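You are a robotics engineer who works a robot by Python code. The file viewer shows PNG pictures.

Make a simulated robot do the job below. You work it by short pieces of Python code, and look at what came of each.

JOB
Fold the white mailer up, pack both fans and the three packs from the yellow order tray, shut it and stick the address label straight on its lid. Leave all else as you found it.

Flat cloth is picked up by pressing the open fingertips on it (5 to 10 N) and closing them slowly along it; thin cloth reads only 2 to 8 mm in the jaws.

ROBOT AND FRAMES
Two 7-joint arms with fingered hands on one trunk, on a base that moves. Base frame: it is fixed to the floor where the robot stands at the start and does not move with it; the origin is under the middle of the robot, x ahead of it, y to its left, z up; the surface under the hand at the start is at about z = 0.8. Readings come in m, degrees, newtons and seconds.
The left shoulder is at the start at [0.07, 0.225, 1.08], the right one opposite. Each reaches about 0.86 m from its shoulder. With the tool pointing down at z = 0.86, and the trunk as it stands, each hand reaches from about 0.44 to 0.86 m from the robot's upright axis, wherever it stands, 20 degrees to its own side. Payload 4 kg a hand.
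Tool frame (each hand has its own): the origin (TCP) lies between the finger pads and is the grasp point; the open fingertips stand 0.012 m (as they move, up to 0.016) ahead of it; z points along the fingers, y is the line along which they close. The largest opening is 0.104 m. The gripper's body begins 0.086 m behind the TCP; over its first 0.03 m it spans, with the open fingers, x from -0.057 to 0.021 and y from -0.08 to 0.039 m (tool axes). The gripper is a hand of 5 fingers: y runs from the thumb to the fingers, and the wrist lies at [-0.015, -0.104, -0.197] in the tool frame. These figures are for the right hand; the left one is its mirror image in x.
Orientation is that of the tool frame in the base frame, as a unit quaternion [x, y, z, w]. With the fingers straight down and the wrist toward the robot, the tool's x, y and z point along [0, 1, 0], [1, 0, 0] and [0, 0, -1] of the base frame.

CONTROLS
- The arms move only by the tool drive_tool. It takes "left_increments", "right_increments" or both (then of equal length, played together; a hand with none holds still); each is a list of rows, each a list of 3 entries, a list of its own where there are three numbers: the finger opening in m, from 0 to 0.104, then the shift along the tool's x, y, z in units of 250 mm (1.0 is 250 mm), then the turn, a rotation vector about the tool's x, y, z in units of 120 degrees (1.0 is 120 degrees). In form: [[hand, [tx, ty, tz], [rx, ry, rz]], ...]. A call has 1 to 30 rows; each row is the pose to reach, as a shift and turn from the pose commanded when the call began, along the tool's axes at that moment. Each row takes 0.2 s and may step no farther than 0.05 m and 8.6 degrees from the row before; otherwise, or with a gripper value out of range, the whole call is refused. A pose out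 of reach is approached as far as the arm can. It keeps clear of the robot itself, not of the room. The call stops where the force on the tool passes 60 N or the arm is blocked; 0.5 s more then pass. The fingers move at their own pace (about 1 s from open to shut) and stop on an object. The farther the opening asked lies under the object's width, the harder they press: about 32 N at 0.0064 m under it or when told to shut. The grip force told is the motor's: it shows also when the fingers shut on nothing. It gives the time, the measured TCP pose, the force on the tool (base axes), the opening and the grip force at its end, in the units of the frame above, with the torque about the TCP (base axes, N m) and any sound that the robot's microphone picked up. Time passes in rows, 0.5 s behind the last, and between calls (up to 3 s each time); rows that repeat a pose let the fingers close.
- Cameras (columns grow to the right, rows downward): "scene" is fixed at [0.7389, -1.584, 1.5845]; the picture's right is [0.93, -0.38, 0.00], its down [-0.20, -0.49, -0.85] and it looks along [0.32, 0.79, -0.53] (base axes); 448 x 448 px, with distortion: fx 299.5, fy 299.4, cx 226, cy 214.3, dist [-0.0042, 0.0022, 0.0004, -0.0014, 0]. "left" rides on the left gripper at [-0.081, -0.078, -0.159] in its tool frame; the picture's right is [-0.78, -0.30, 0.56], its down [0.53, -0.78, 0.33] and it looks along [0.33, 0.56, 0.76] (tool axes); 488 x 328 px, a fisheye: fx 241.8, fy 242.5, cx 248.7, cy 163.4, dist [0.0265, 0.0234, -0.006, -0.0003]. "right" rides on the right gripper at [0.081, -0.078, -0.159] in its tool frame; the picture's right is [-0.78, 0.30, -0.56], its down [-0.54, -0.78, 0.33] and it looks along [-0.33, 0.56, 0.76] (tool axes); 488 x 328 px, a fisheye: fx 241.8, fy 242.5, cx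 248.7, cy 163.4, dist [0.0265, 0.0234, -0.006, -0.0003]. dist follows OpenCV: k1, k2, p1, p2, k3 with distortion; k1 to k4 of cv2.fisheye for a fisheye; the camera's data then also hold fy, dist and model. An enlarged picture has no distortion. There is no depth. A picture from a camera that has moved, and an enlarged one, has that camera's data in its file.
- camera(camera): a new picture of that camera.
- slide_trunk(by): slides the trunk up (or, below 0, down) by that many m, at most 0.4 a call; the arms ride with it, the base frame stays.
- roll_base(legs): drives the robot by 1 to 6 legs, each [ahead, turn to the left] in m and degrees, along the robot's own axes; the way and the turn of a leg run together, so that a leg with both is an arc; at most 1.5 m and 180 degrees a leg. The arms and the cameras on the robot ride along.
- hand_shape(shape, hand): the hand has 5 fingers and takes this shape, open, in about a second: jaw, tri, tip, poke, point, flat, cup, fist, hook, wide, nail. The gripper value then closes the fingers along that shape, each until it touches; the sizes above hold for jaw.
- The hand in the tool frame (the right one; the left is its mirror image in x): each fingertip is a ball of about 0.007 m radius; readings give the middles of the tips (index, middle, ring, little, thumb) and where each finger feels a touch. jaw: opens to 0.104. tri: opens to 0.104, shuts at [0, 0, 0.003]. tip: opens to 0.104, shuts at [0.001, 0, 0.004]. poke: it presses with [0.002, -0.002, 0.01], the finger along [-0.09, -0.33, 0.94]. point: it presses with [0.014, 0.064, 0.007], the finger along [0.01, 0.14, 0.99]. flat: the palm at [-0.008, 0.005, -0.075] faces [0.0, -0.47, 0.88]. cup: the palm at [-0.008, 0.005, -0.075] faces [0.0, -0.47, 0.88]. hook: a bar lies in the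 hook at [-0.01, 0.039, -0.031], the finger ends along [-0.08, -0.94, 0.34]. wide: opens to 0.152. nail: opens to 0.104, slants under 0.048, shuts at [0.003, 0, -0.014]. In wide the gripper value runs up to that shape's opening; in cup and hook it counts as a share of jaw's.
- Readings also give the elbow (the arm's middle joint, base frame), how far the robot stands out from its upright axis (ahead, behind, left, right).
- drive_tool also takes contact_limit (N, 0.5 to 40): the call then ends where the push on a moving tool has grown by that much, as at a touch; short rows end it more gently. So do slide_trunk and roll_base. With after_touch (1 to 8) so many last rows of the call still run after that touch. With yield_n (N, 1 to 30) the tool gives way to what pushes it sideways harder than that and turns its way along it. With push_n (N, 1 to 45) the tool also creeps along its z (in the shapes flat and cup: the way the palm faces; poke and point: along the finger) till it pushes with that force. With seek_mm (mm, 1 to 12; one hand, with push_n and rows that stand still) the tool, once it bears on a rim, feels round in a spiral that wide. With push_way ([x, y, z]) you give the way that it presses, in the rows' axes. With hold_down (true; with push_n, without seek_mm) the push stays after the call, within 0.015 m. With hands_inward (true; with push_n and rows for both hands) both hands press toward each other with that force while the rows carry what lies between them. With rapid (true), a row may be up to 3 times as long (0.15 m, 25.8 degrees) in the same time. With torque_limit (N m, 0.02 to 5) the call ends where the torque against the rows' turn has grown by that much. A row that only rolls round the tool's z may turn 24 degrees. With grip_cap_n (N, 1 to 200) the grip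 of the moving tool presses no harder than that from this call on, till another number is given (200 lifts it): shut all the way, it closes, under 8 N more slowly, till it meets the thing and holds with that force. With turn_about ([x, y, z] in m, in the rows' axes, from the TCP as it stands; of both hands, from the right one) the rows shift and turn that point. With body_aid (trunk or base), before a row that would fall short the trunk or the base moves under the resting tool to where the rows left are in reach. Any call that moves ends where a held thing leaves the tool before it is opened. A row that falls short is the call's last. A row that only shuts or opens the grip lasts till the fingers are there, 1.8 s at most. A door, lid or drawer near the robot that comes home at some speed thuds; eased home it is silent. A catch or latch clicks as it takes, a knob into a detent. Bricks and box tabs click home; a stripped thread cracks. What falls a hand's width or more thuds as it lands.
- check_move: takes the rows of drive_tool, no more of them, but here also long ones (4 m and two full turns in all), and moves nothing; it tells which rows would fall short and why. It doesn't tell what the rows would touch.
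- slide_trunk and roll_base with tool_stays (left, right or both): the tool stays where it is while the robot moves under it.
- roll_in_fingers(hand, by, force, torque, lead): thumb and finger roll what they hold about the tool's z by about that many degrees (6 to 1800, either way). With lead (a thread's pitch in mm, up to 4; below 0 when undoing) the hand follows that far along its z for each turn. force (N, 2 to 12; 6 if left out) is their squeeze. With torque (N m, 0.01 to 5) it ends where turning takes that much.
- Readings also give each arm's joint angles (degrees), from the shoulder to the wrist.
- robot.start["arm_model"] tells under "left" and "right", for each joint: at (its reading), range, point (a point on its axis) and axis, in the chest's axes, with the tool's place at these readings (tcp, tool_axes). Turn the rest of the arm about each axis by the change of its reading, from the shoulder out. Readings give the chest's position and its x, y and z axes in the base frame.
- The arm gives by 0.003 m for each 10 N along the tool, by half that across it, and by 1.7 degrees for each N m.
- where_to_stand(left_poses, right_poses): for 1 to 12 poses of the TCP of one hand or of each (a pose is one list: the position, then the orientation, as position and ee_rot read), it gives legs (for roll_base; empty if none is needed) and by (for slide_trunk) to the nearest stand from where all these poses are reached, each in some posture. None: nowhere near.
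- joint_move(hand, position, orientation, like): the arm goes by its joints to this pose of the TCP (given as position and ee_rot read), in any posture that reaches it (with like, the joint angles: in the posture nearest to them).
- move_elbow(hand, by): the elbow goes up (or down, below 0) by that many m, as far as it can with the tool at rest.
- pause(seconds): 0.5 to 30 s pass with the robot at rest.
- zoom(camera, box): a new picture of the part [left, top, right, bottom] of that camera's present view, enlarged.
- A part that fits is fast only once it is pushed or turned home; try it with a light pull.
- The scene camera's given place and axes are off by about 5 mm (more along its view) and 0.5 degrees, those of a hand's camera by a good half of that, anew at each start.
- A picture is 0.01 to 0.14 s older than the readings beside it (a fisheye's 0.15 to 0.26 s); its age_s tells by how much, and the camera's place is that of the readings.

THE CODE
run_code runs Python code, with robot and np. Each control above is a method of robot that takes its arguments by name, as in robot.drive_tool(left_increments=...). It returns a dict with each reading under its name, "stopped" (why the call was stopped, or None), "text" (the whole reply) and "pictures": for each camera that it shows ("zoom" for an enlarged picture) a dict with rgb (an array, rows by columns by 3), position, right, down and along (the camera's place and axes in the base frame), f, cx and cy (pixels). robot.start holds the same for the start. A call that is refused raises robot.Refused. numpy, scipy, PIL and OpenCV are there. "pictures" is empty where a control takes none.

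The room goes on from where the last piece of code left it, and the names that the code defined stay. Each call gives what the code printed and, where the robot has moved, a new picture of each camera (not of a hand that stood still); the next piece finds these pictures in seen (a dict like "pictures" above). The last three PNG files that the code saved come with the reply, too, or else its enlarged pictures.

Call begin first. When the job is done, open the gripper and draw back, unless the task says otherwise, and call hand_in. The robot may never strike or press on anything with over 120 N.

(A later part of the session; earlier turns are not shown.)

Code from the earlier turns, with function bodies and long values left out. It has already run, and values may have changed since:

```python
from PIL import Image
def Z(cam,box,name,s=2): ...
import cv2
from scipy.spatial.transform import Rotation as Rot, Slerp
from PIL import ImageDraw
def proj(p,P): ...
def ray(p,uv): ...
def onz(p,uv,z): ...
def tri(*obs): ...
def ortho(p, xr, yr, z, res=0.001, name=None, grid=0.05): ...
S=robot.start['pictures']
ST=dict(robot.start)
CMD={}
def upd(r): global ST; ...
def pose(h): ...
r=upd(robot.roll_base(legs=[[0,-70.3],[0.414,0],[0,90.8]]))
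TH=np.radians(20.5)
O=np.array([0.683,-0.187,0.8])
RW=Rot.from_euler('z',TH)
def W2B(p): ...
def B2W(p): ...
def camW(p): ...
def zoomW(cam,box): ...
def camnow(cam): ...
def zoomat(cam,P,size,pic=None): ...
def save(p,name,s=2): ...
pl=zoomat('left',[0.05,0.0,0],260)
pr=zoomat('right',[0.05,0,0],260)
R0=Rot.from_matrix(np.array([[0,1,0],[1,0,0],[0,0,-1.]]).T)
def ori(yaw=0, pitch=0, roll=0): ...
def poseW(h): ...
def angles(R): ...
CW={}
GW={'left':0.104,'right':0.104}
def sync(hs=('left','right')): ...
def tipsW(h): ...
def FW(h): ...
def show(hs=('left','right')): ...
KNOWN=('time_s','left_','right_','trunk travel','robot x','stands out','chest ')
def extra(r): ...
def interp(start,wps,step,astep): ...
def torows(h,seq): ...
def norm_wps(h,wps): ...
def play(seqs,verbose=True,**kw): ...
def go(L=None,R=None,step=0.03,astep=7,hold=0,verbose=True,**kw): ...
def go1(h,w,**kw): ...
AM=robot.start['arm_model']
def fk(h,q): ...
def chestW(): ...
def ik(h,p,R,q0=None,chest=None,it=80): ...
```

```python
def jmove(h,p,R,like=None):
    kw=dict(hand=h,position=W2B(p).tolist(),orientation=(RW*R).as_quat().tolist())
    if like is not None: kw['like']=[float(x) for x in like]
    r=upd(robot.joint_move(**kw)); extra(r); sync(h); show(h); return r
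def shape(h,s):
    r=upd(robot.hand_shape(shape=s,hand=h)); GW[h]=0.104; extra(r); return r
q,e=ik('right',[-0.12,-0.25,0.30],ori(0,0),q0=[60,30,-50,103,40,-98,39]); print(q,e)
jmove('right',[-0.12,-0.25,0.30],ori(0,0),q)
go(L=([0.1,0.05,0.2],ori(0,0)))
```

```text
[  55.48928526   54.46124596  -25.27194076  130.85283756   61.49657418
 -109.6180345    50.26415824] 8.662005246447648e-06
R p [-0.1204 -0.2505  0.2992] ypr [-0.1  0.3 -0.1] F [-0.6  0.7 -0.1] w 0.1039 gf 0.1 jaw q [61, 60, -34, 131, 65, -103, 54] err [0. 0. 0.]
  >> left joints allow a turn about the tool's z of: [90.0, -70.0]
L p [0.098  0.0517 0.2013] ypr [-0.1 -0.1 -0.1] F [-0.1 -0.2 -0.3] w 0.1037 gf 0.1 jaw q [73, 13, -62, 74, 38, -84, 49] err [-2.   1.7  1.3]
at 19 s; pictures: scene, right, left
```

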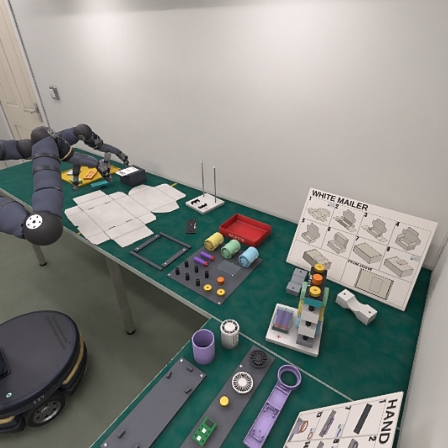

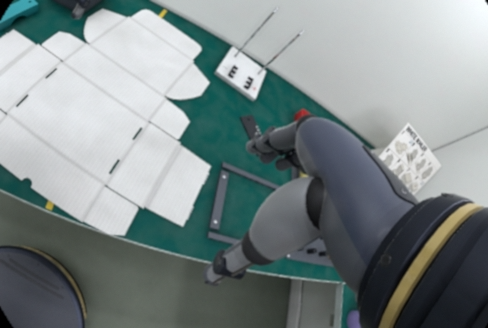

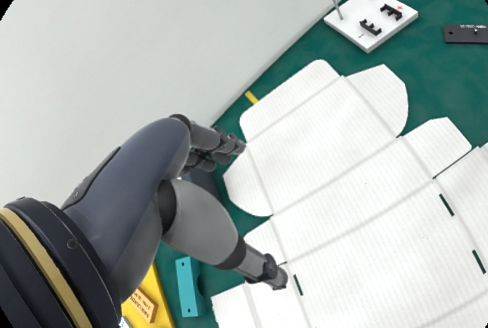

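```python
go(L=([0.1,-0.05,0.25],ori(-23,0,-21)),R=([-0.2,-0.36,0.15],ori(0,-10)),hold=2)
def planeview(p,o,ax,ay,xr,yr,res=0.0005,grid=0.02):
    xs=np.arange(xr[0],xr[1],res); ys=np.arange(yr[0],yr[1],res)
    X,Y=np.meshgrid(xs,ys); P=o+X.reshape(-1,1)*ax+Y.reshape(-1,1)*ay
    uv=proj(p,P).astype(np.float32)
    I=Image.fromarray(cv2.remap(p['rgb'],uv[:,0].reshape(X.shape),uv[:,1].reshape(X.shape),cv2.INTER_CUBIC)); D=ImageDraw.Draw(I)
    for x in np.arange(np.ceil(xr[0]/grid)*grid,xr[1],grid):
        c=(x-xr[0])/res; D.text((c-8,2),'%d'%round(x*1000),fill=(255,255,0))
        for y in np.arange(np.ceil(yr[0]/grid)*grid,yr[1],grid):
            r=(y-yr[0])/res; D.line([c-2,r,c+2,r],fill=(255,0,0)); D.line([c,r-2,c,r+2],fill=(255,0,0))
    for y in np.arange(np.ceil(yr[0]/grid)*grid,yr[1],grid):
        D.text((2,(y-yr[0])/res-5),'%d'%round(y*1000),fill=(255,255,0))
    return I
def tile(ims,n,name):
    w=max(i.width for i in ims);h=max(i.height for i in ims); T=Image.new('RGB',(w*n,h*((len(ims)+n-1)//n)))
    for k,i in enumerate(ims): T.paste(i,((k%n)*w,(k//n)*h))
    T.save(name)
SC=camW(S['scene'])
def handside(h,lab,axis=1):
    p,R=poseW(h); z=zoomat('scene',p+R.apply([0,0,-0.06]),70,SC)
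    ax=R.apply(np.eye(3)[axis])
    I=planeview(z,p,ax,R.apply([0,0,1]),(-0.13,0.13),(-0.18,0.03)); D=ImageDraw.Draw(I); D.text((400,20),lab,fill=(255,255,0))
    for t in ST[h+'_fingertips']:
        c,r=(t[axis]+0.13)/0.0005,(t[2]+0.18)/0.0005; D.ellipse([c-3,r-3,c+3,r+3],outline=(0,255,255))
    print(lab,ST[h+'_width'],ST[h+'_fingertips']); return I
ims=[handside('left','jaw open')]
go(L=(None,None,0.0),hold=5,verbose=False); ims.append(handside('left','jaw shut'))
for s in('point','poke','flat','hook'):
    shape('left',s); ims.append(handside('left',s))
tile(ims,2,'a.png')
ims=[]
shape('left','nail'); ims.append(handside('left','nail open'))
for w in(0.045,0.02,0.0):
    go(L=(None,None,w),hold=4,verbose=False); ims.append(handside('left','nail %g'%w))
shape('left','tip'); ims.append(handside('left','tip open'))
go(L=(None,None,0.0),hold=5,verbose=False); ims.append(handside('left','tip shut'))
tile(ims,2,'b.png')
```

```text
>> left joints allow a turn about the tool's z of: [50.0, -70.0]
  >> right joints allow a turn about the tool's z of: [60.0, -210.0]
L p [ 0.0991 -0.0527  0.2499] ypr [-23.2   0.1 -20.9] F [-0.2 -0.   1. ] w 0.1037 gf 0.1 jaw q [74, 5, -50, 60, 59, -71, 25] err [-0.9 -2.7 -0.1]
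R p [-0.2002 -0.359   0.15  ] ypr [  0.1 -10.1   0.3] F [ 0.3 -0.4  0.7] w 0.1039 gf 0.0 jaw q [28, 101, -42, 134, 68, -54, 48] err [-0.2  1.  -0. ]
jaw open 0.1037 [[-0.0061, 0.0585, 0.0036], [0.0108, 0.0591, 0.0045], [0.0279, 0.0605, -0.0004], [0.0422, 0.0573, -0.0192], [0.0005, -0.0587, 0.0019]]
jaw shut 0.0 [[-0.0072, 0.0023, 0.0032], [0.0132, 0.0004, 0.0026], [0.027, 0.0034, 0.0004], [0.0433, 0.0051, -0.0121], [0.0017, 0.0014, 0.0004]]
point 0.0 [[-0.014, 0.0641, -0.0004], [0.0093, -0.0083, -0.0513], [0.0247, -0.01, -0.0585], [0.0373, -0.0099, -0.0624], [-0.0183, 0.0337, -0.0274]]
poke 0.0 [[-0.001, 0.007, 0.005], [0.0086, -0.0034, -0.0456], [0.0246, -0.0067, -0.0511], [0.0386, -0.0087, -0.0576], [-0.0101, 0.0014, -0.0394]]
flat 0.0957 [[-0.0111, 0.0959, -0.023], [0.0102, 0.1036, -0.0171], [0.0331, 0.0929, -0.0194], [0.0577, 0.0664, -0.0283], [-0.0442, 0.0557, -0.0488]]
hook 0.04 [[-0.0074, 0.0361, -0.0151], [0.0095, 0.0411, -0.0086], [0.0277, 0.0353, -0.0124], [0.0474, 0.0259, -0.0277], [-0.0487, 0.0489, -0.0418]]
nail open 0.0966 [[-0.0008, 0.0563, 0.003], [0.0091, -0.0034, -0.0456], [0.0257, -0.0055, -0.0516], [0.0374, -0.0091, -0.0577], [-0.0091, -0.0549, 0.0025]]
nail 0.045 0.0432 [[-0.0006, 0.0299, -0.0138], [0.01, -0.0042, -0.0473], [0.0251, -0.0067, -0.0548], [0.0362, -0.0081, -0.0622], [-0.0013, -0.0299, -0.0154]]
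nail 0.02 0.021 [[-0.0031, 0.0171, -0.0142], [0.01, -0.0042, -0.0473], [0.0251, -0.0067, -0.0548], [0.0368, -0.0076, -0.0626], [-0.002, -0.0186, -0.0148]]
nail 0 0.0 [[-0.0037, 0.0026, -0.0145], [0.0087, -0.0034, -0.055], [0.0245, -0.0075, -0.0617], [0.0358, -0.0075, -0.068], [-0.0006, -0.0072, -0.0155]]
tip open 0.0919 [[0.0009, 0.0574, 0.0028], [0.0078, -0.003, -0.0483], [0.025, -0.0061, -0.0592], [0.0371, -0.0077, -0.065], [0.0005, -0.0543, 0.003]]
tip shut 0.0 [[-0.005, -0.0138, -0.0041], [0.0085, 0.0011, -0.0543], [0.0252, -0.0062, -0.0634], [0.0356, -0.0071, -0.0682], [0.0063, 0.0111, -0.0043]]
at 48 s; pictures: scene, right, left, a.png, b.png
```

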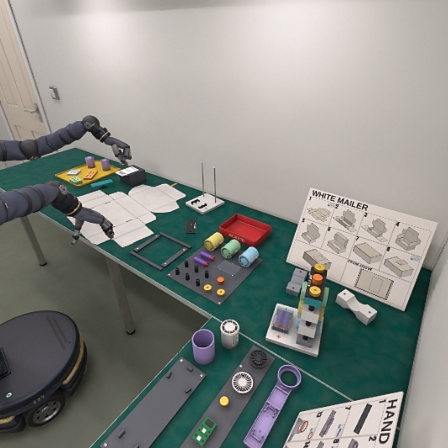

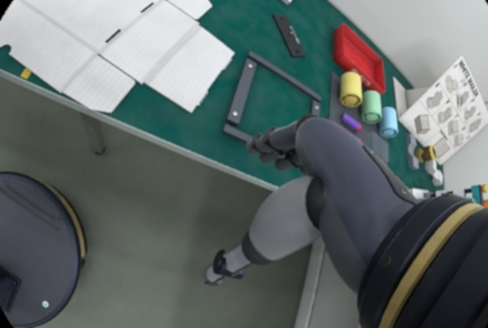

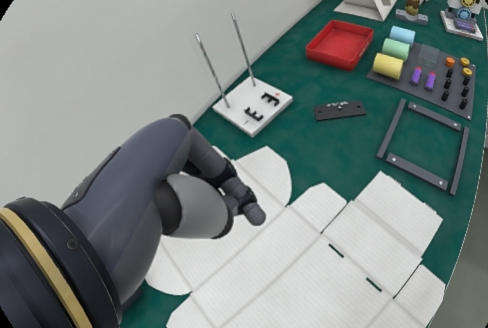

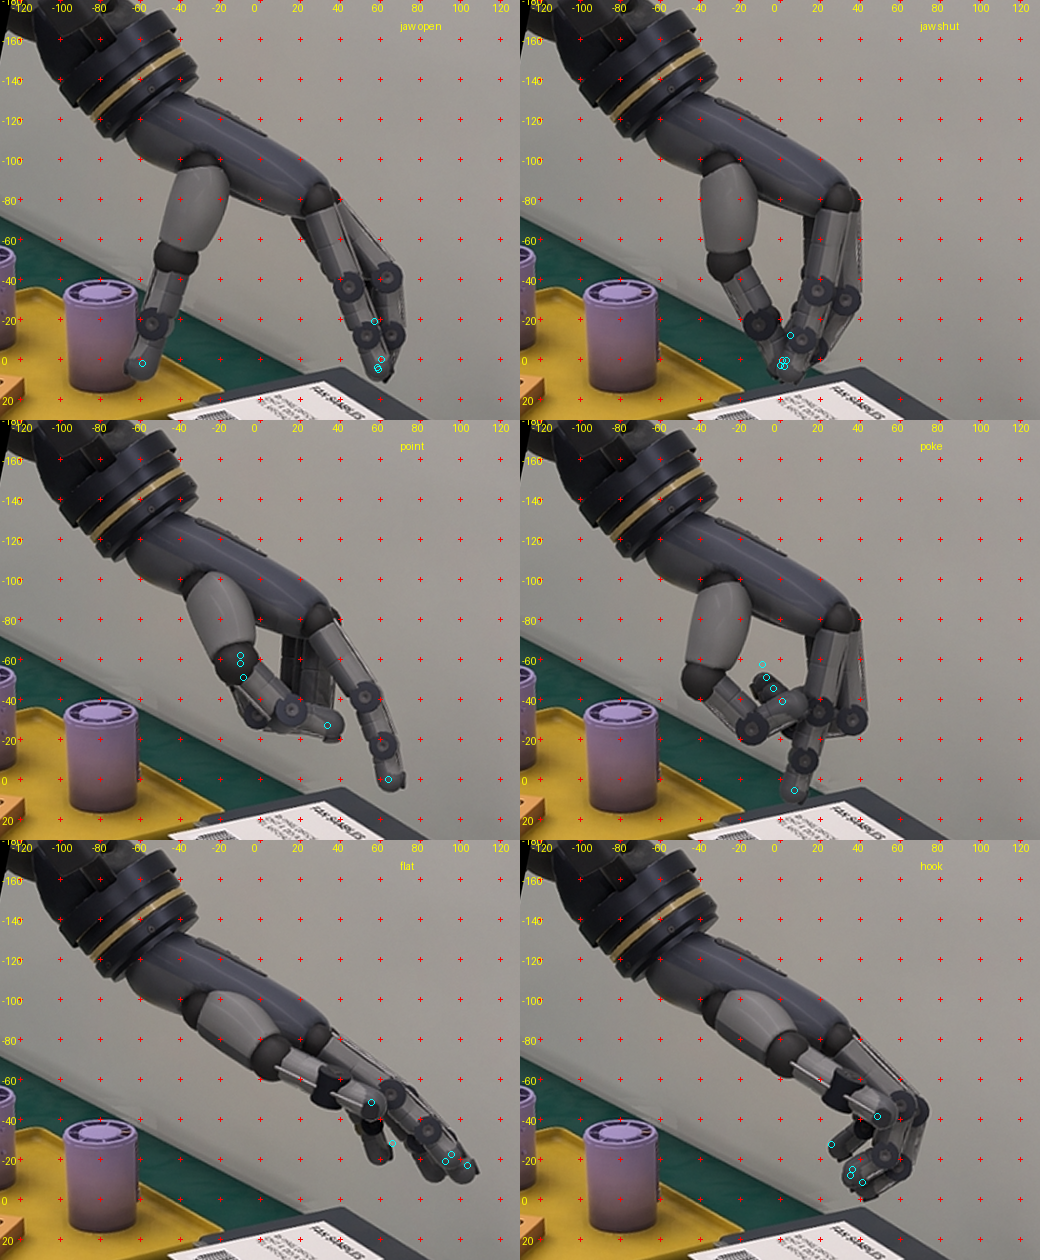

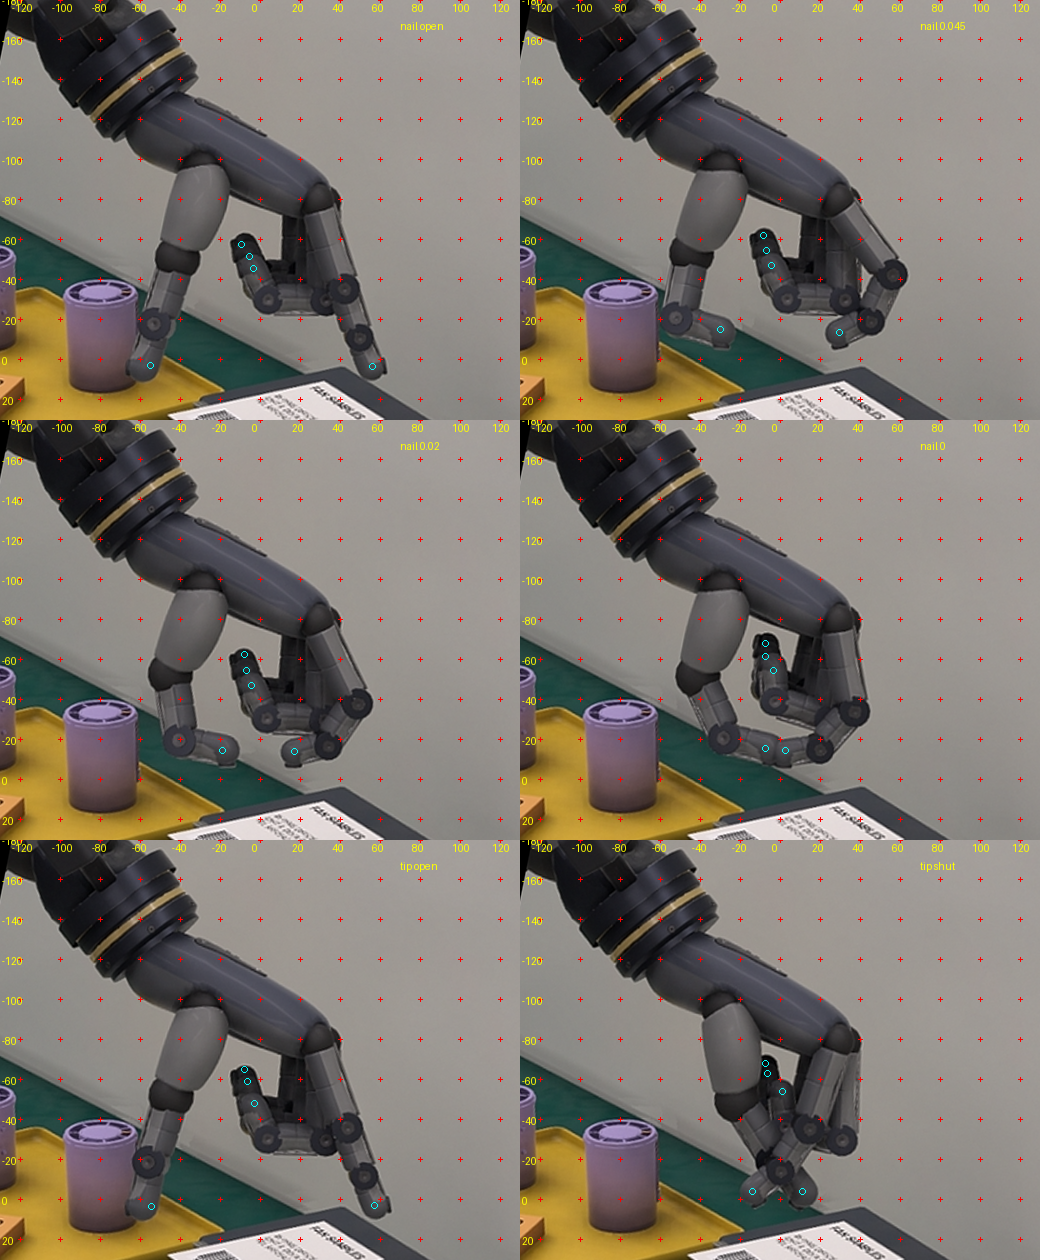

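```python
shape('left','jaw')
go(L=[([0.0,0.01,0.10],ori(0,0),0.104),([0.0,0.01,0.03],)],hold=2)
r=go(L=([0.0,0.01,0.0],),step=0.003,contact_limit=4)
print(r['text']); print(tipsW('left').round(4))
```

```text
>> left joints allow a turn about the tool's z of: [130.0, -90.0]
L p [-0.0024  0.0114  0.0292] ypr [-0.4 -0.1  0.1] F [-0.5 -0.1 -1. ] w 0.1036 gf 0.0 jaw q [54, 15, -72, 88, 21, -80, 66] err [-2.4  1.4 -0.8]
  >> left_touch: [-, [0.007, 0.0619, 0.0122], -, -, -]
  >> left joints allow a turn about the tool's z of: [130.0, -80.0]
  >> stopped in row 7 (left hand): the force on the tool changed by as much as was asked; the commanded pose now lies on the row's line, as far along as the tool got
STOPPED stopped in row 7 (left hand): the force on the tool changed by as much as was asked; the commanded pose now lies on the row's line, as far along as the tool got
L p [-0.0005  0.0104  0.0143] ypr [-0.3  0.3  0. ] F [-0.1 -0.9  0.1] w 0.1036 gf 0.1 jaw q [53, 14, -73, 86, 20, -77, 67] err [0. 0. 0.]
time_s: 53.5
left_position: [0.6789, -0.1774, 0.8143]
left_ee_rot: [0.572, 0.82, 0.002, 0.001]
left_force: [0.2, -0.9, 0.1]
left_moment: [-0.02, -0.01, -0.02]
left_width: 0.1036
left_finger_force: 0.1
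left_shape: jaw
left_fingertips: [[-0.0058, 0.0578, 0.0032], [0.0108, 0.0595, 0.0038], [0.0277, 0.0605, 0.0005], [0.0436, 0.0569, -0.0192], [0.0002, -0.0589, 0.0019]]
left_touch: [-, [0.007, 0.0619, 0.0122], -, -, -]
left_joint angles: [53.0, 14.5, -73.1, 86.5, 20.0, -77.3, 67.4]
left_elbow: [0.3409, 0.0062, 1.0076]
right_position: [0.6211, -0.5935, 0.95]
right_ee_rot: [0.567, 0.819, -0.071, -0.053]
right_force: [0.5, 0.2, 0.9]
right_moment: [0.02, -0.04, -0.02]
right_width: 0.1039
right_finger_force: 0.0
right_shape: jaw
right_fingertips: [[0.0058, 0.0584, 0.0028], [-0.0112, 0.0594, 0.0039], [-0.0278, 0.0596, -0.0004], [-0.0429, 0.0577, -0.019], [0.0001, -0.0589, 0.0021]]
right_joint angles: [28.1, 101.2, -41.4, 134.0, 68.3, -54.1, 47.6]
right_elbow: [0.3925, -0.8765, 1.2481]
left joints allow a turn about the tool's z of: [130.0, -80.0]
trunk travel left (down, up): [-0.692, 0.248]
robot x, y, heading: [0.1377, -0.3847, 21.3]
stands out: [0.656, 0.27, 0.36, 0.625]
chest position: [0.1367, -0.386, 1.1962]
chest axes: [[0.931, 0.365, 0.0001], [-0.365, 0.931, 0.0003], [0.0, -0.0003, 1.0]]
stopped in row 7 (left hand): the force on the tool changed by as much as was asked; the commanded pose now lies on the row's line, as far along as the tool got
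[[ 0.0573  0.0043  0.0114]
 [ 0.0591  0.0209  0.0108]
 [ 0.0602  0.0378  0.0141]
 [ 0.0566  0.0537  0.0338]
 [-0.0594  0.0109  0.0121]]
at 54 s; pictures: scene, left
```

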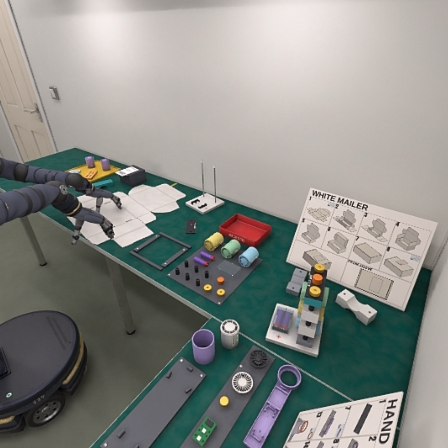

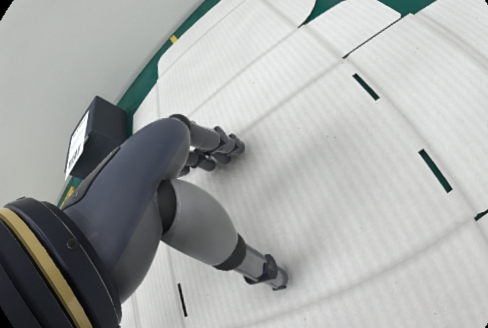

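```python
def extra(r):
    for l in r['text'].split('\n'):
        if 'joints allow' in l: continue
        if not l.startswith(KNOWN) or 'touch' in l: print('  >>',l)
p,R=CW['left']
go(L=(p,ori(0,1.5)),hold=5,push_n=6)
p,R=CW['left']
go(L=(p+[-0.03,0,0],),step=0.004,hold=2,push_n=6)
pl=camnow('left'); z=zoomat('scene',[0.05,0,0],150,SC)
ortho(z,(-0.30,0.45),(-0.36,0.36),0.002,res=0.0008,name='a.png')
ortho(pl,(-0.30,0.45),(-0.36,0.36),0.002,res=0.0008,name='b.png')
```

```text
>> left_touch: [-, [0.011, 0.0619, 0.0117], -, -, [0.0002, -0.0598, 0.0079]]
L p [-0.0002  0.0097  0.0131] ypr [ 0.2  1.8 -0.3] F [-0.8  0.4  7.8] w 0.1033 gf 0.1 jaw q [52, 15, -73, 87, 18, -77, 69] err [0. 0. 0.]
  >> left_touch: [-, [0.0107, 0.0638, 0.0115], -, -, [-0.0005, -0.0619, 0.0074]]
L p [-0.0297  0.0095  0.012 ] ypr [ 0.   2.  -0.1] F [ 1.3 -1.3  5.4] w 0.0999 gf 0.1 jaw q [50, 16, -74, 93, 16, -80, 71] err [0. 0. 0.]
at 58 s; pictures: scene, left, a.png, b.png
```

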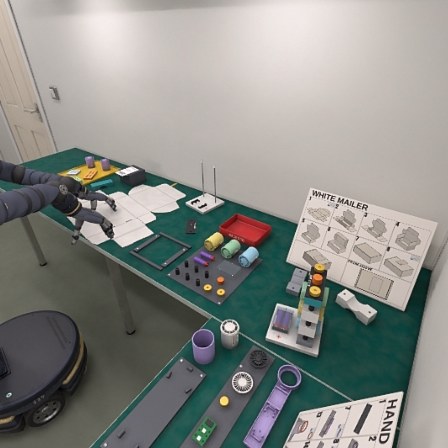

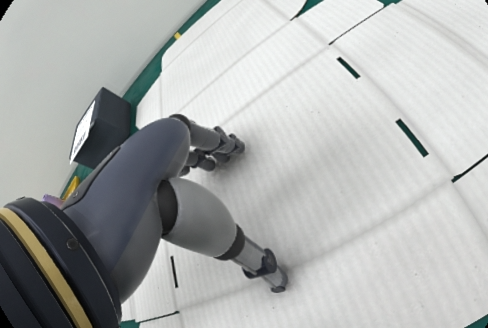

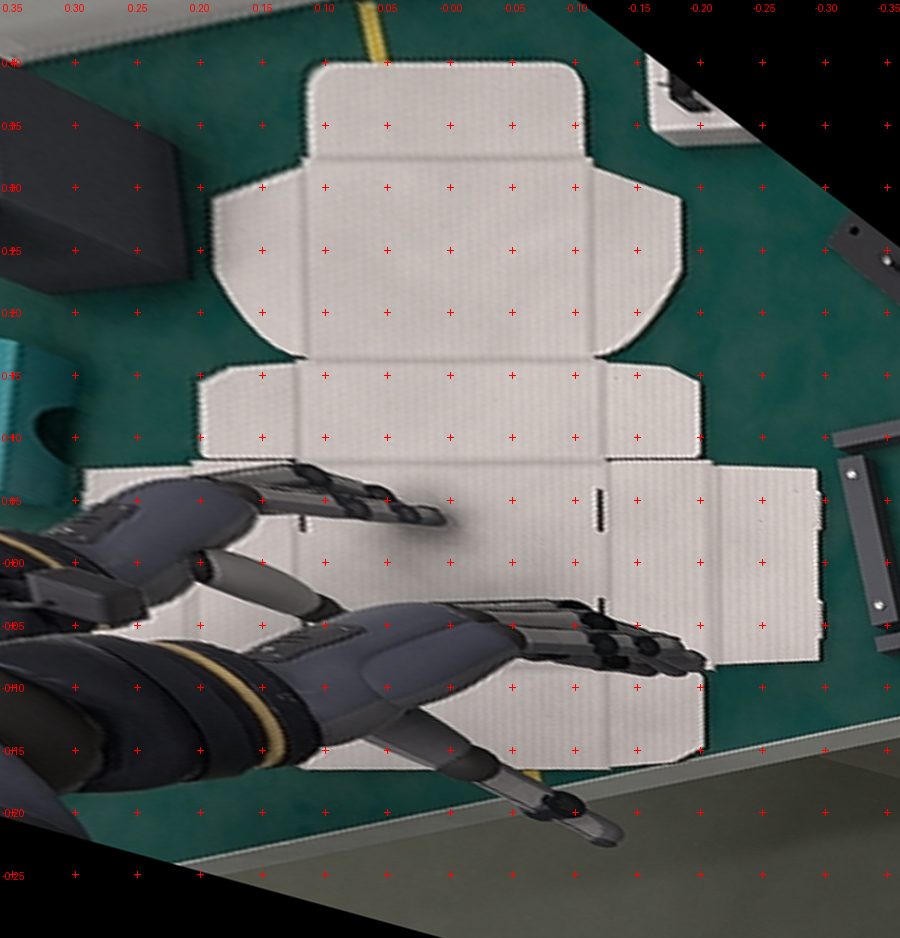

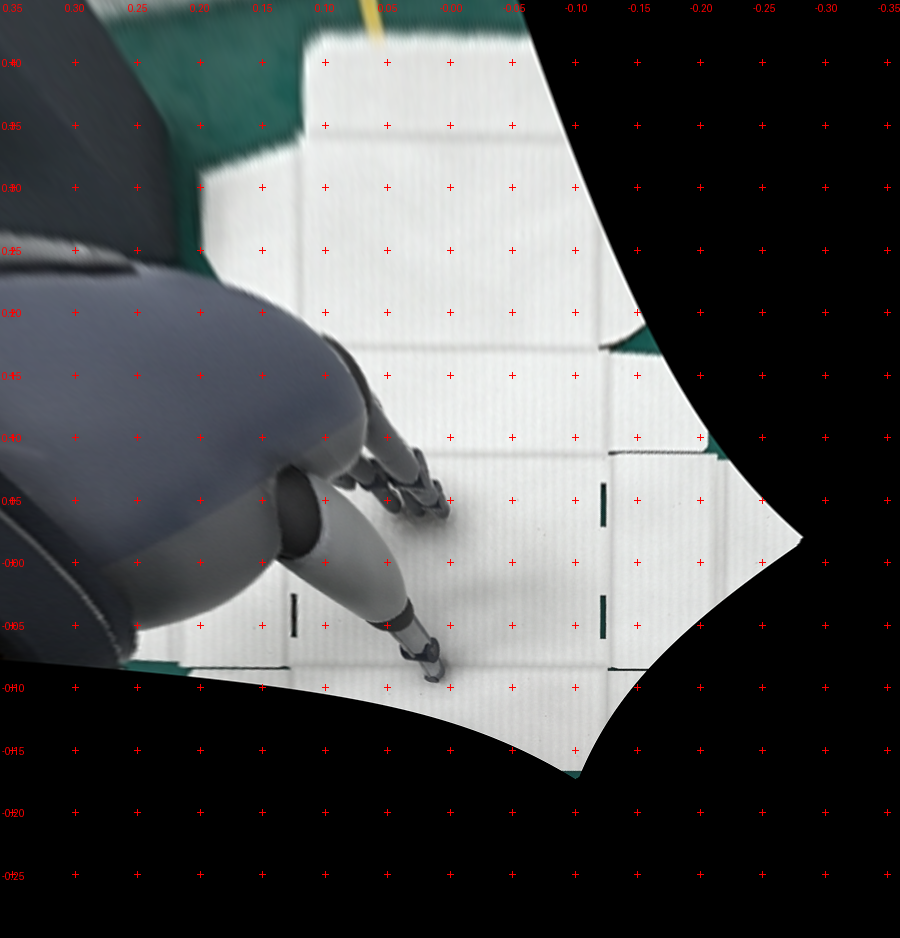

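```python
def mir(h,t): 
    t=np.array(t,float); return t if h=='left' else t*[-1,1,1]
FLATMID=[0.0102,0.1036,-0.0171]; PTIP=[-0.014,0.0641,-0.0004]
def at(h,P,R,tip): return (np.array(P,float)-R.apply(mir(h,tip)),R)
p,R=CW['left']
go(L=[(p+[0,0,0.05],),([-0.07,0.14,0.09],ori(-30,-10))],verbose=False)
shape('left','flat'); shape('right','flat')
RL,RR=ori(-30,-10),ori(30,-10)
go(L=at('left',[0.03,0.09,0.06],RL,FLATMID),R=at('right',[0.03,-0.09,0.09],RR,FLATMID),hold=1)
go(L=at('left',[0.03,0.09,0.014],RL,FLATMID),R=at('right',[0.03,-0.09,0.014],RR,FLATMID),step=0.015,hold=2)
print(tipsW('left').round(4),tipsW('right').round(4))
go(L=at('left',[0.03,0.09,0.0065],RL,FLATMID),R=at('right',[0.03,-0.09,0.0065],RR,FLATMID),step=0.002,hold=2)
print(tipsW('left').round(4),tipsW('right').round(4))
```

```text
L p [-0.0672  0.1347  0.0588] ypr [-29.8 -10.6  -0.4] F [-1.1 -0.2  0.7] w 0.0961 gf 0.0 flat q [55, 40, -68, 105, 52, -72, 30] err [-1.2  1.  -2.3]
R p [-0.0672 -0.132   0.0929] ypr [ 30.2 -10.2   0.4] F [-0.5 -0.1  0.6] w 0.0 gf 0.1 flat q [47, 40, -51, 110, 51, -82, 24] err [-1.2  1.6  1.8]
L p [-0.0684  0.1333  0.0135] ypr [-29.7 -10.5  -0.5] F [-0.7 -0.5  0. ] w 0.0961 gf 0.1 flat q [51, 39, -69, 102, 48, -66, 29] err [-2.3 -0.4 -1.6]
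R p [-0.069  -0.1323  0.0175] ypr [ 30.  -10.1   0.4] F [-0.3 -1.1  0.3] w 0.0 gf 0.1 flat q [40, 39, -54, 104, 45, -72, 22] err [-3.   1.4  2.4]
[[ 0.0116  0.0733  0.0204]
 [ 0.03    0.0884  0.0127]
 [ 0.0343  0.1111  0.0185]
 [ 0.0271  0.1423  0.0324]
 [-0.0325  0.0671  0.0498]] [[ 0.0102 -0.0721  0.0249]
 [ 0.0299 -0.0879  0.0183]
 [ 0.0346 -0.1106  0.0241]
 [ 0.0253 -0.1405  0.0364]
 [-0.0331 -0.0654  0.0542]]
  >> left_touch: [-, [0.0109, 0.1081, -0.0162], -, -, -]
  >> right_touch: [-, [-0.0106, 0.1071, -0.0129], -, -, -]
L p [-0.0668  0.1334  0.0049] ypr [-29.9 -10.3  -0.4] F [ 0.7 -0.8  2.4] w 0.0961 gf 0.0 flat q [50, 39, -69, 101, 47, -65, 29] err [-0.8 -0.2 -2.7]
R p [-0.0686 -0.1324  0.0083] ypr [ 29.9 -10.    0.4] F [ 0.3 -0.2  1. ] w 0.0 gf 0.1 flat q [39, 39, -54, 103, 44, -71, 22] err [-2.6  1.3  0.7]
[[ 0.013   0.0732  0.0122]
 [ 0.0341  0.0888  0.0084]
 [ 0.0358  0.1109  0.0103]
 [ 0.0281  0.1421  0.024 ]
 [-0.0313  0.0672  0.0414]] [[ 0.0107 -0.0723  0.0159]
 [ 0.0304 -0.0882  0.0093]
 [ 0.035  -0.1108  0.0151]
 [ 0.0256 -0.1408  0.0273]
 [-0.0326 -0.0655  0.0451]]
at 67 s; pictures: scene, right, left
```

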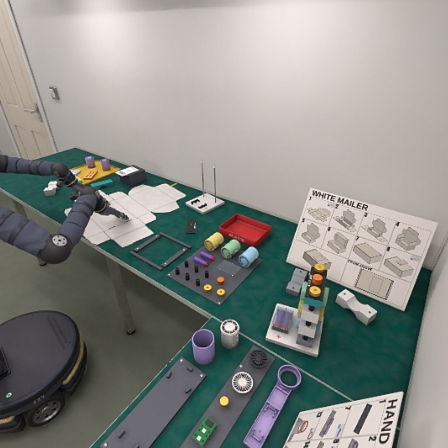

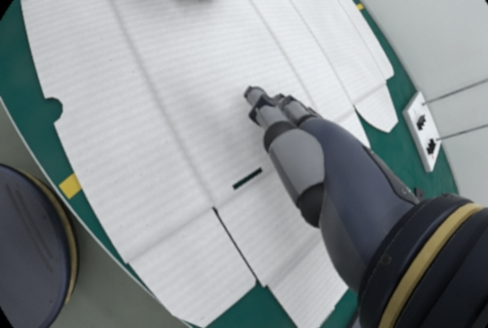

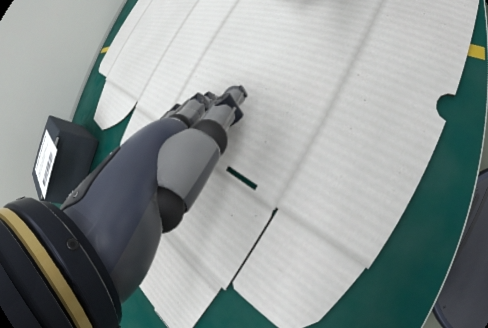

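```python
go(R=(CW['right'][0]+[0,0,-0.002],),verbose=False)
go(L=(CW['left'][0]+[-0.03,0,0],),R=(CW['right'][0]+[-0.03,0,0],),step=0.005,hold=1)
def top(name='a.png',ur=(-0.30,0.45),vr=(-0.36,0.36),z=0.002,res=0.0008,size=150):
    zz=zoomat('scene',[np.mean(ur),np.mean(vr),0],size,SC); return ortho(zz,ur,vr,z,res=res,name=name)
top()
```

```text
>> left_touch: [-, [0.0104, 0.1074, -0.0141], -, -, -]
  >> right_touch: [-, [-0.011, 0.1072, -0.0138], -, -, -]
L p [-0.097   0.1338  0.0078] ypr [-29.5  -9.7  -0.4] F [0.9 0.6 3.7] w 0.0961 gf 0.0 flat q [48, 42, -69, 108, 44, -66, 33] err [-0.9  0.2  0.2]
R p [-0.0973 -0.1322  0.0074] ypr [29.9 -9.8  0.4] F [ 1.2 -0.1  3. ] w 0.0 gf 0.1 flat q [36, 42, -54, 110, 42, -72, 26] err [-1.2  1.5  1.8]
at 70 s; pictures: scene, right, left, a.png
```

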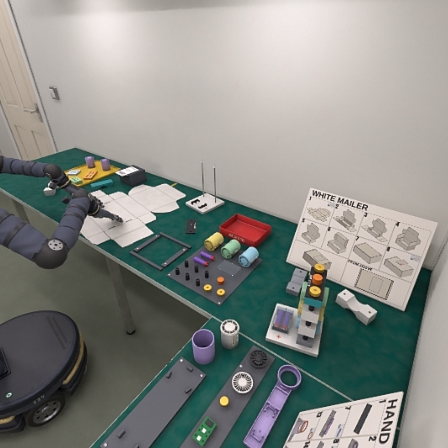

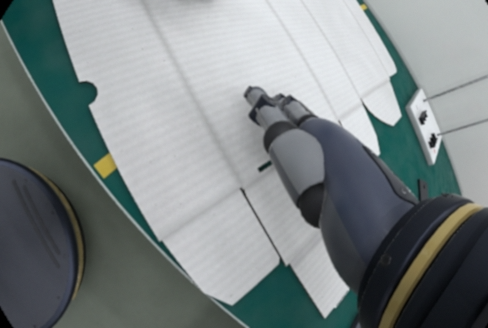

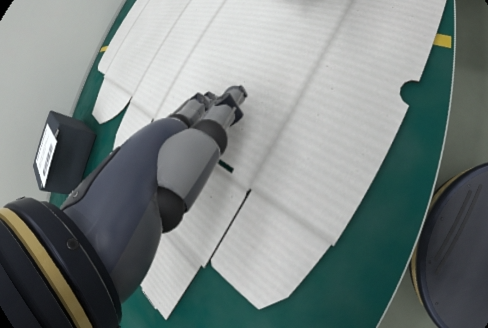

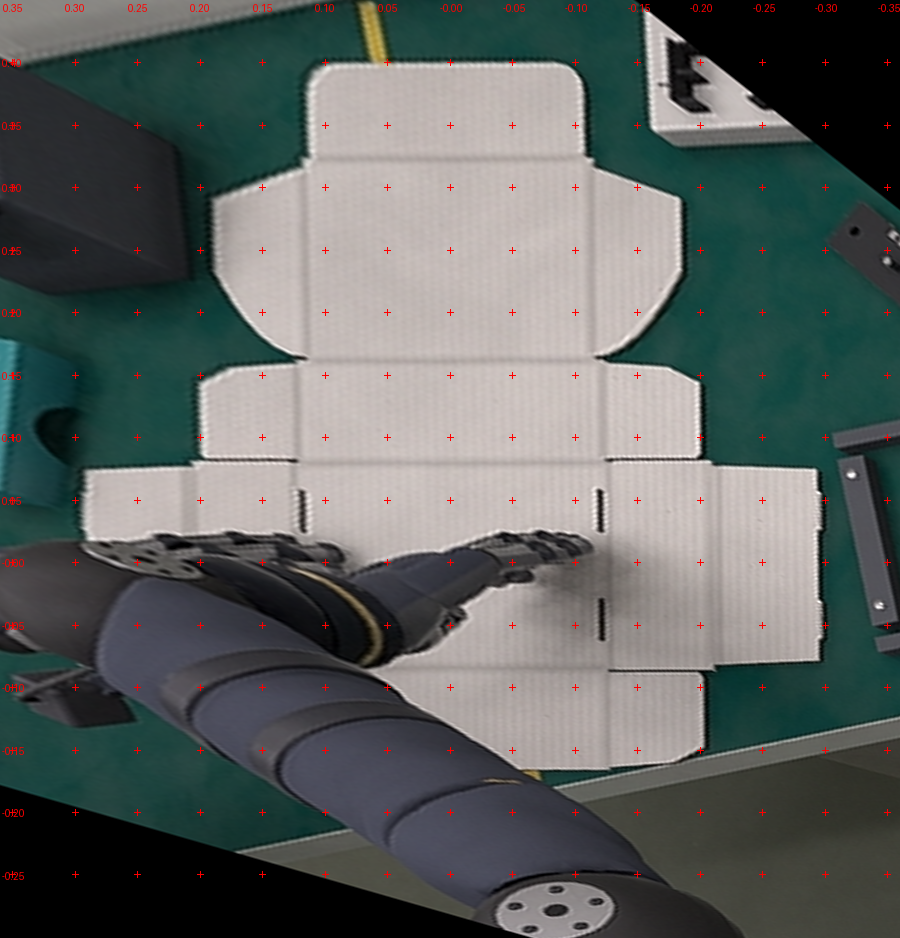

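```python
go(L=(CW['left'][0]+[0,0.03,0.09],),R=(CW['right'][0]+[0,-0.03,0.09],),verbose=False)
shape('left','point'); shape('right','point'); sync()
RL=RR=ori(0,-12)
go(L=at('left',[0.10,0.232,0.08],RL,PTIP),R=at('right',[0.10,-0.232,0.08],RR,PTIP),hold=2); sync()
print(ST['left_fingertips'][0],ST['right_fingertips'][0])
go(L=at('left',[0.10,0.232,0.018],RL,PTIP),R=at('right',[0.10,-0.232,0.018],RR,PTIP),step=0.015,hold=2); sync()
print(tipsW('left')[0].round(4),tipsW('right')[0].round(4))
```

```text
L p [0.0376 0.2457 0.0912] ypr [ -0.2 -12.   -0.1] F [ 0.8 -0.5 -1. ] w 0.0 gf 0.0 point q [61, 40, -61, 85, 52, -77, 38] err [ 0.4 -0.3 -1.7]
R p [ 0.0377 -0.2461  0.094 ] ypr [ -0.  -12.1  -0.1] F [-0.1 -0.6  0.7] w 0.096 gf 0.0 point q [52, 39, -47, 86, 46, -82, 33] err [ 0.5 -0.1  1.1]
[-0.0139, 0.0617, -0.0001] [0.0126, 0.0624, -0.0005]
L p [0.0357 0.2481 0.03  ] ypr [ -0.2 -12.   -0.1] F [-0.2 -0.8  0.3] w 0.0 gf 0.2 point q [56, 39, -64, 81, 49, -69, 38] err [-1.5  2.1 -0.9]
R p [ 0.0364 -0.2455  0.0319] ypr [ -0.  -12.1  -0.1] F [ 0.1 -0.5 -0.6] w 0.096 gf 0.0 point q [47, 38, -48, 82, 43, -75, 32] err [-0.8  0.5  1. ]
[0.0961 0.234  0.0173] [ 0.0976 -0.2329  0.0193]
at 77 s; pictures: scene, right, left
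```

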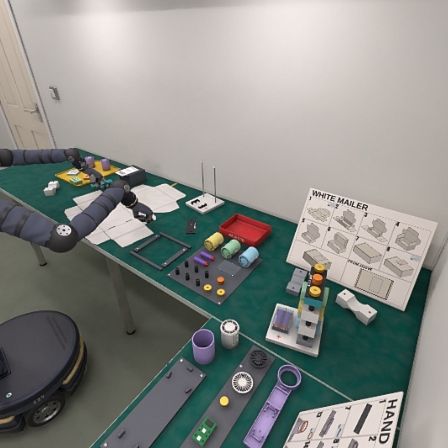

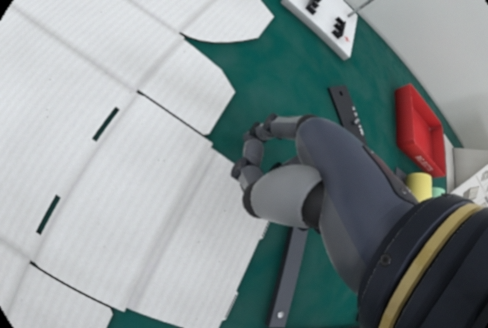

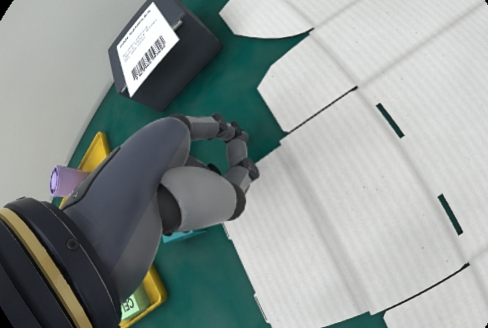

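```python
def rel(h,d): return (CW[h][0]+np.array(d,float),)
go(L=rel('left',[0,0,0.0068-tipsW('left')[0,2]]),R=rel('right',[0,0,0.0062-tipsW('right')[0,2]]),step=0.003,hold=2)
print(tipsW('left')[0].round(4),tipsW('right')[0].round(4))
go(L=rel('left',[-0.05,0,0]),R=rel('right',[-0.05,0,0]),step=0.004,hold=1)
print(tipsW('left')[0].round(4),tipsW('right')[0].round(4))
top()
```

```text
>> right_touch: [[0.0121, 0.0679, 0.0062], -, -, -, -]
L p [0.0357 0.2478 0.0202] ypr [ -0.2 -12.   -0.1] F [-0.7 -0.2 -0.1] w 0.0 gf 0.0 point q [56, 38, -64, 80, 49, -68, 38] err [-0.  -0.3  0.7]
R p [ 0.0368 -0.2448  0.0188] ypr [ -0.1 -11.4   0.1] F [-0.9 -0.7  3. ] w 0.096 gf 0.1 point q [46, 38, -48, 82, 42, -73, 33] err [0.4 0.7 0. ]
[0.0961 0.2337 0.0075] [ 0.0981 -0.2323  0.007 ]
  >> left_touch: [[-0.0157, 0.0649, 0.0058], -, -, -, -]
  >> right_touch: [[0.0119, 0.065, 0.0048], -, -, -, -]
L p [-0.0128  0.2482  0.0212] ypr [ -0.3 -11.6  -0.1] F [ 0.8 -0.7  1.8] w 0.0958 gf 0.0 point q [51, 45, -63, 93, 46, -70, 44] err [1.5 0.1 1.7]
R p [-0.0125 -0.2441  0.0182] ypr [ -0.1 -11.3   0.2] F [1.3 0.5 4.3] w 0.096 gf 0.0 point q [40, 44, -47, 94, 41, -75, 38] err [ 1.1  1.4 -0.6]
[0.0476 0.234  0.009 ] [ 0.0488 -0.2316  0.0065]
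at 82 s; pictures: scene, right, left, a.png
```

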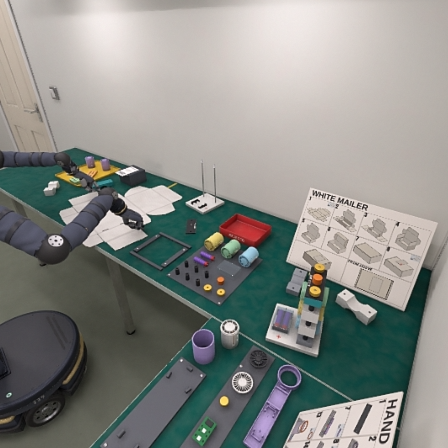

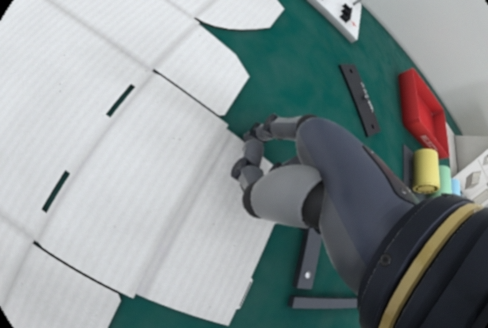

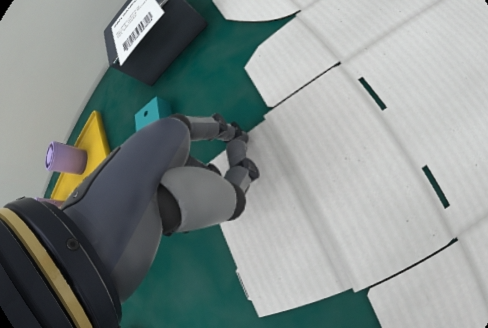

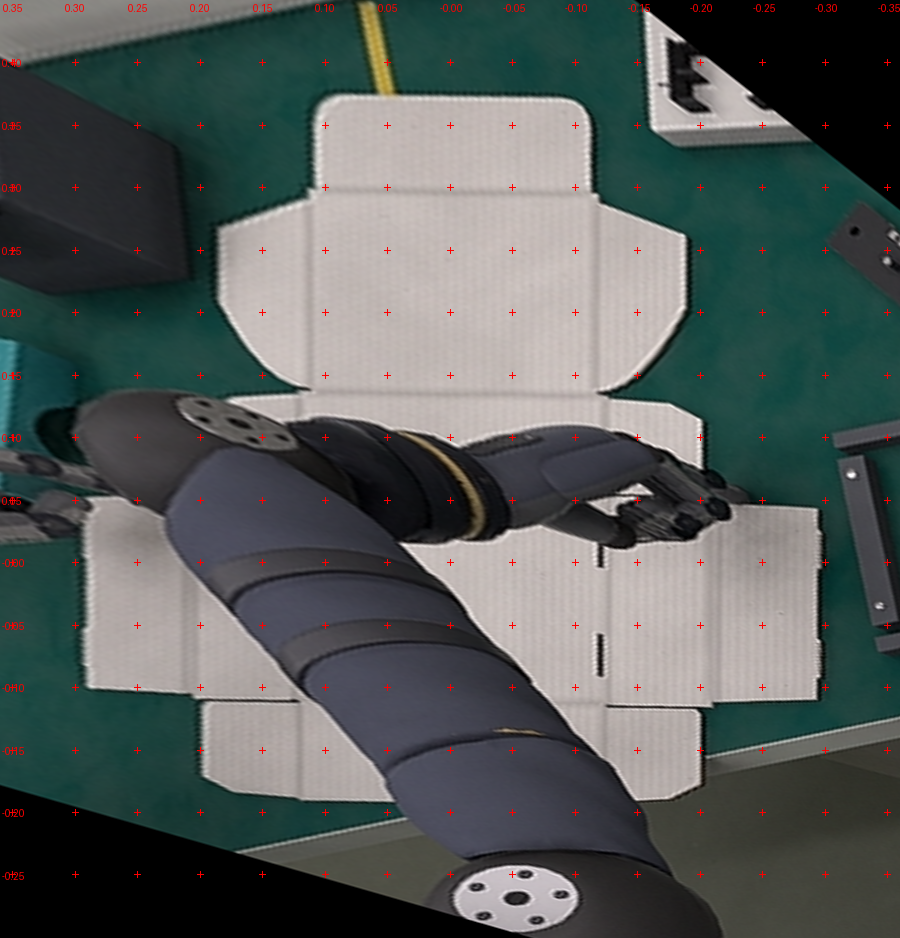

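```python
go(L=[rel('left',[0,0,0.008]),rel('left',[0.02,0,0.008]),rel('left',[0.02,0,-0.0022])],step=0.005,hold=2)
print(tipsW('left')[0].round(4),tipsW('right')[0].round(4))
go(L=rel('left',[-0.062,0,0]),R=rel('right',[-0.025,0,0]),step=0.004,hold=1)
print(tipsW('left')[0].round(4),tipsW('right')[0].round(4))
top()
```

```text
>> left_touch: [[-0.0111, 0.0678, 0.0058], -, -, -, -]
  >> right_touch: [[0.0121, 0.0655, 0.005], -, -, -, -]
L p [0.007  0.2477 0.0187] ypr [ -0.3 -11.5  -0.2] F [-0.5  0.7  1.7] w 0.0 gf 0.0 point q [52, 42, -63, 88, 47, -69, 42] err [ 1.3 -0.4  1.4]
[0.0677 0.2332 0.0053] [ 0.0467 -0.2317  0.0059]
  >> left_touch: [[-0.0123, 0.0642, 0.0048], -, -, -, -]
  >> right_touch: [[0.0114, 0.0668, 0.0052], -, -, -, -]
L p [-0.0531  0.2478  0.0189] ypr [ -0.3 -11.6  -0.1] F [ 1.9 -0.6  3.3] w 0.0958 gf 0.1 point q [48, 50, -64, 102, 44, -71, 50] err [ 3.2 -0.3  1.6]
R p [-0.0368 -0.2448  0.0174] ypr [ -0.1 -11.3   0.2] F [ 1.5 -0.7  4. ] w 0.0961 gf 0.1 point q [38, 47, -48, 100, 41, -75, 42] err [ 1.8  0.7 -1.4]
[0.0068 0.233  0.0066] [ 0.0228 -0.2317  0.0056]
at 88 s; pictures: scene, right, left, a.png
```

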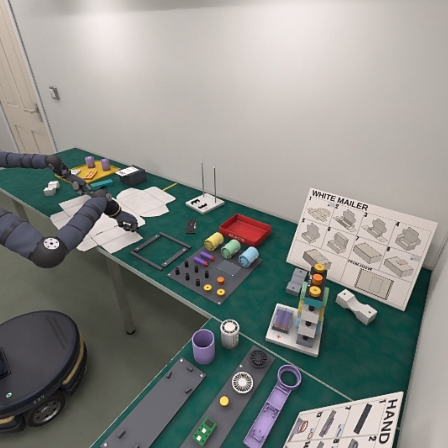

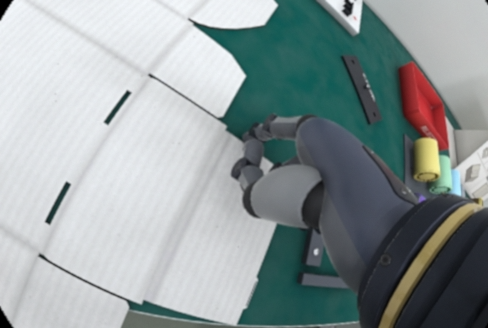

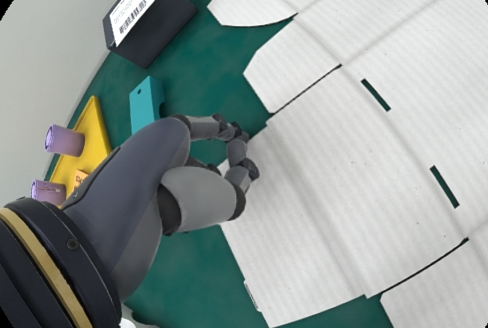

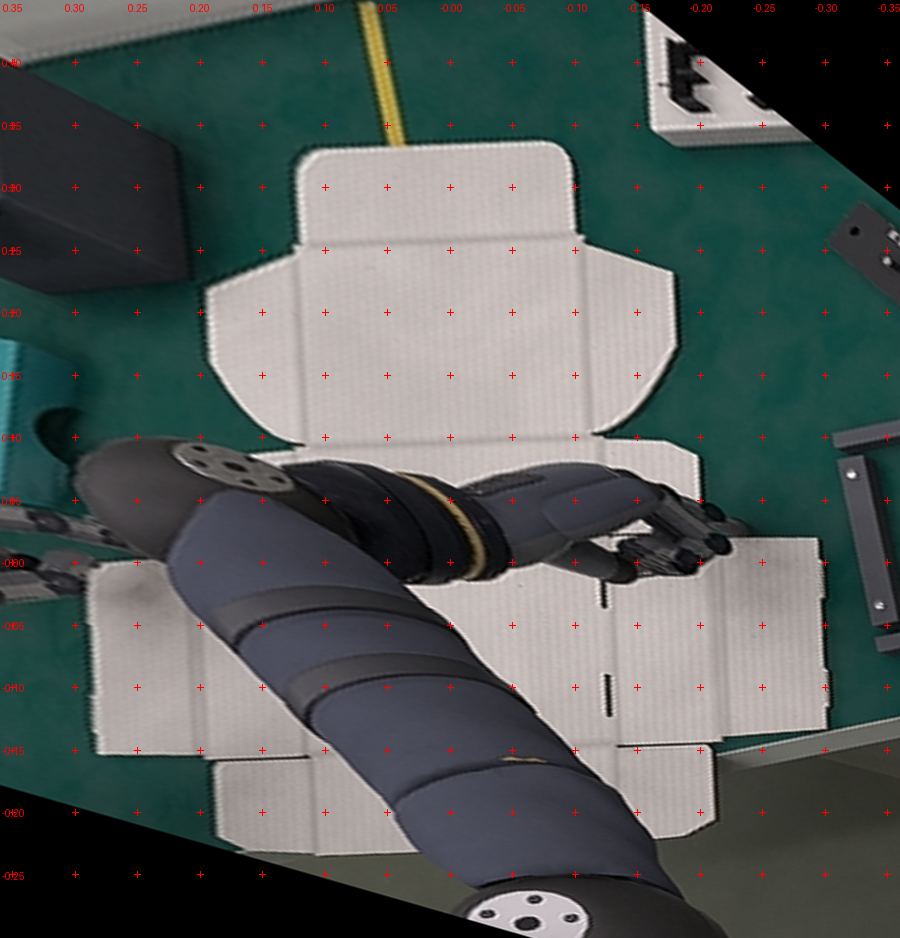

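```python
go(L=rel('left',[-0.108,0.008,0]),R=rel('right',[-0.029,0.0,0]),step=0.005,hold=1)
print(tipsW('left')[0].round(4),tipsW('right')[0].round(4))
go(L=[rel('left',[0.005,0,0.02]),([-0.08,0.25,0.22],ori(-10,-10))],R=[rel('right',[0.005,0,0.02]),([-0.12,-0.3,0.24],ori(10,-10))],hold=2); sync()
top()
```

```text
>> left_touch: [[-0.0135, 0.0646, 0.0056], -, -, -, -]
  >> right_touch: [[0.0122, 0.0672, 0.0045], -, -, -, -]
L p [-0.162   0.2555  0.0196] ypr [ -0.1 -11.3  -0.2] F [1.8 0.5 2.7] w 0.0004 gf 0.0 point q [40, 63, -66, 124, 38, -71, 62] err [ 2.3 -0.6  2.3]
R p [-0.0672 -0.2454  0.0186] ypr [ -0.1 -11.1   0.1] F [ 1.4 -0.2  4.8] w 0.0961 gf 0.0 point q [34, 50, -47, 107, 40, -76, 45] err [ 0.4  0.1 -0.2]
[-0.1004  0.2414  0.007 ] [-0.0059 -0.2316  0.0061]
L p [-0.0781  0.2476  0.2214] ypr [ -9.8 -10.    0.2] F [-0.  -0.3 -0.1] w 0.096 gf 0.1 point q [67, 56, -54, 116, 67, -90, 41] err [ 1.9 -2.4  1.4]
R p [-0.1219 -0.3011  0.2353] ypr [ 10.  -10.    0.2] F [-0.  -0.4  0.8] w 0.0961 gf 0.1 point q [49, 69, -31, 122, 73, -91, 33] err [-1.9 -1.1 -4.7]
at 95 s; pictures: scene, right, left, a.png
```

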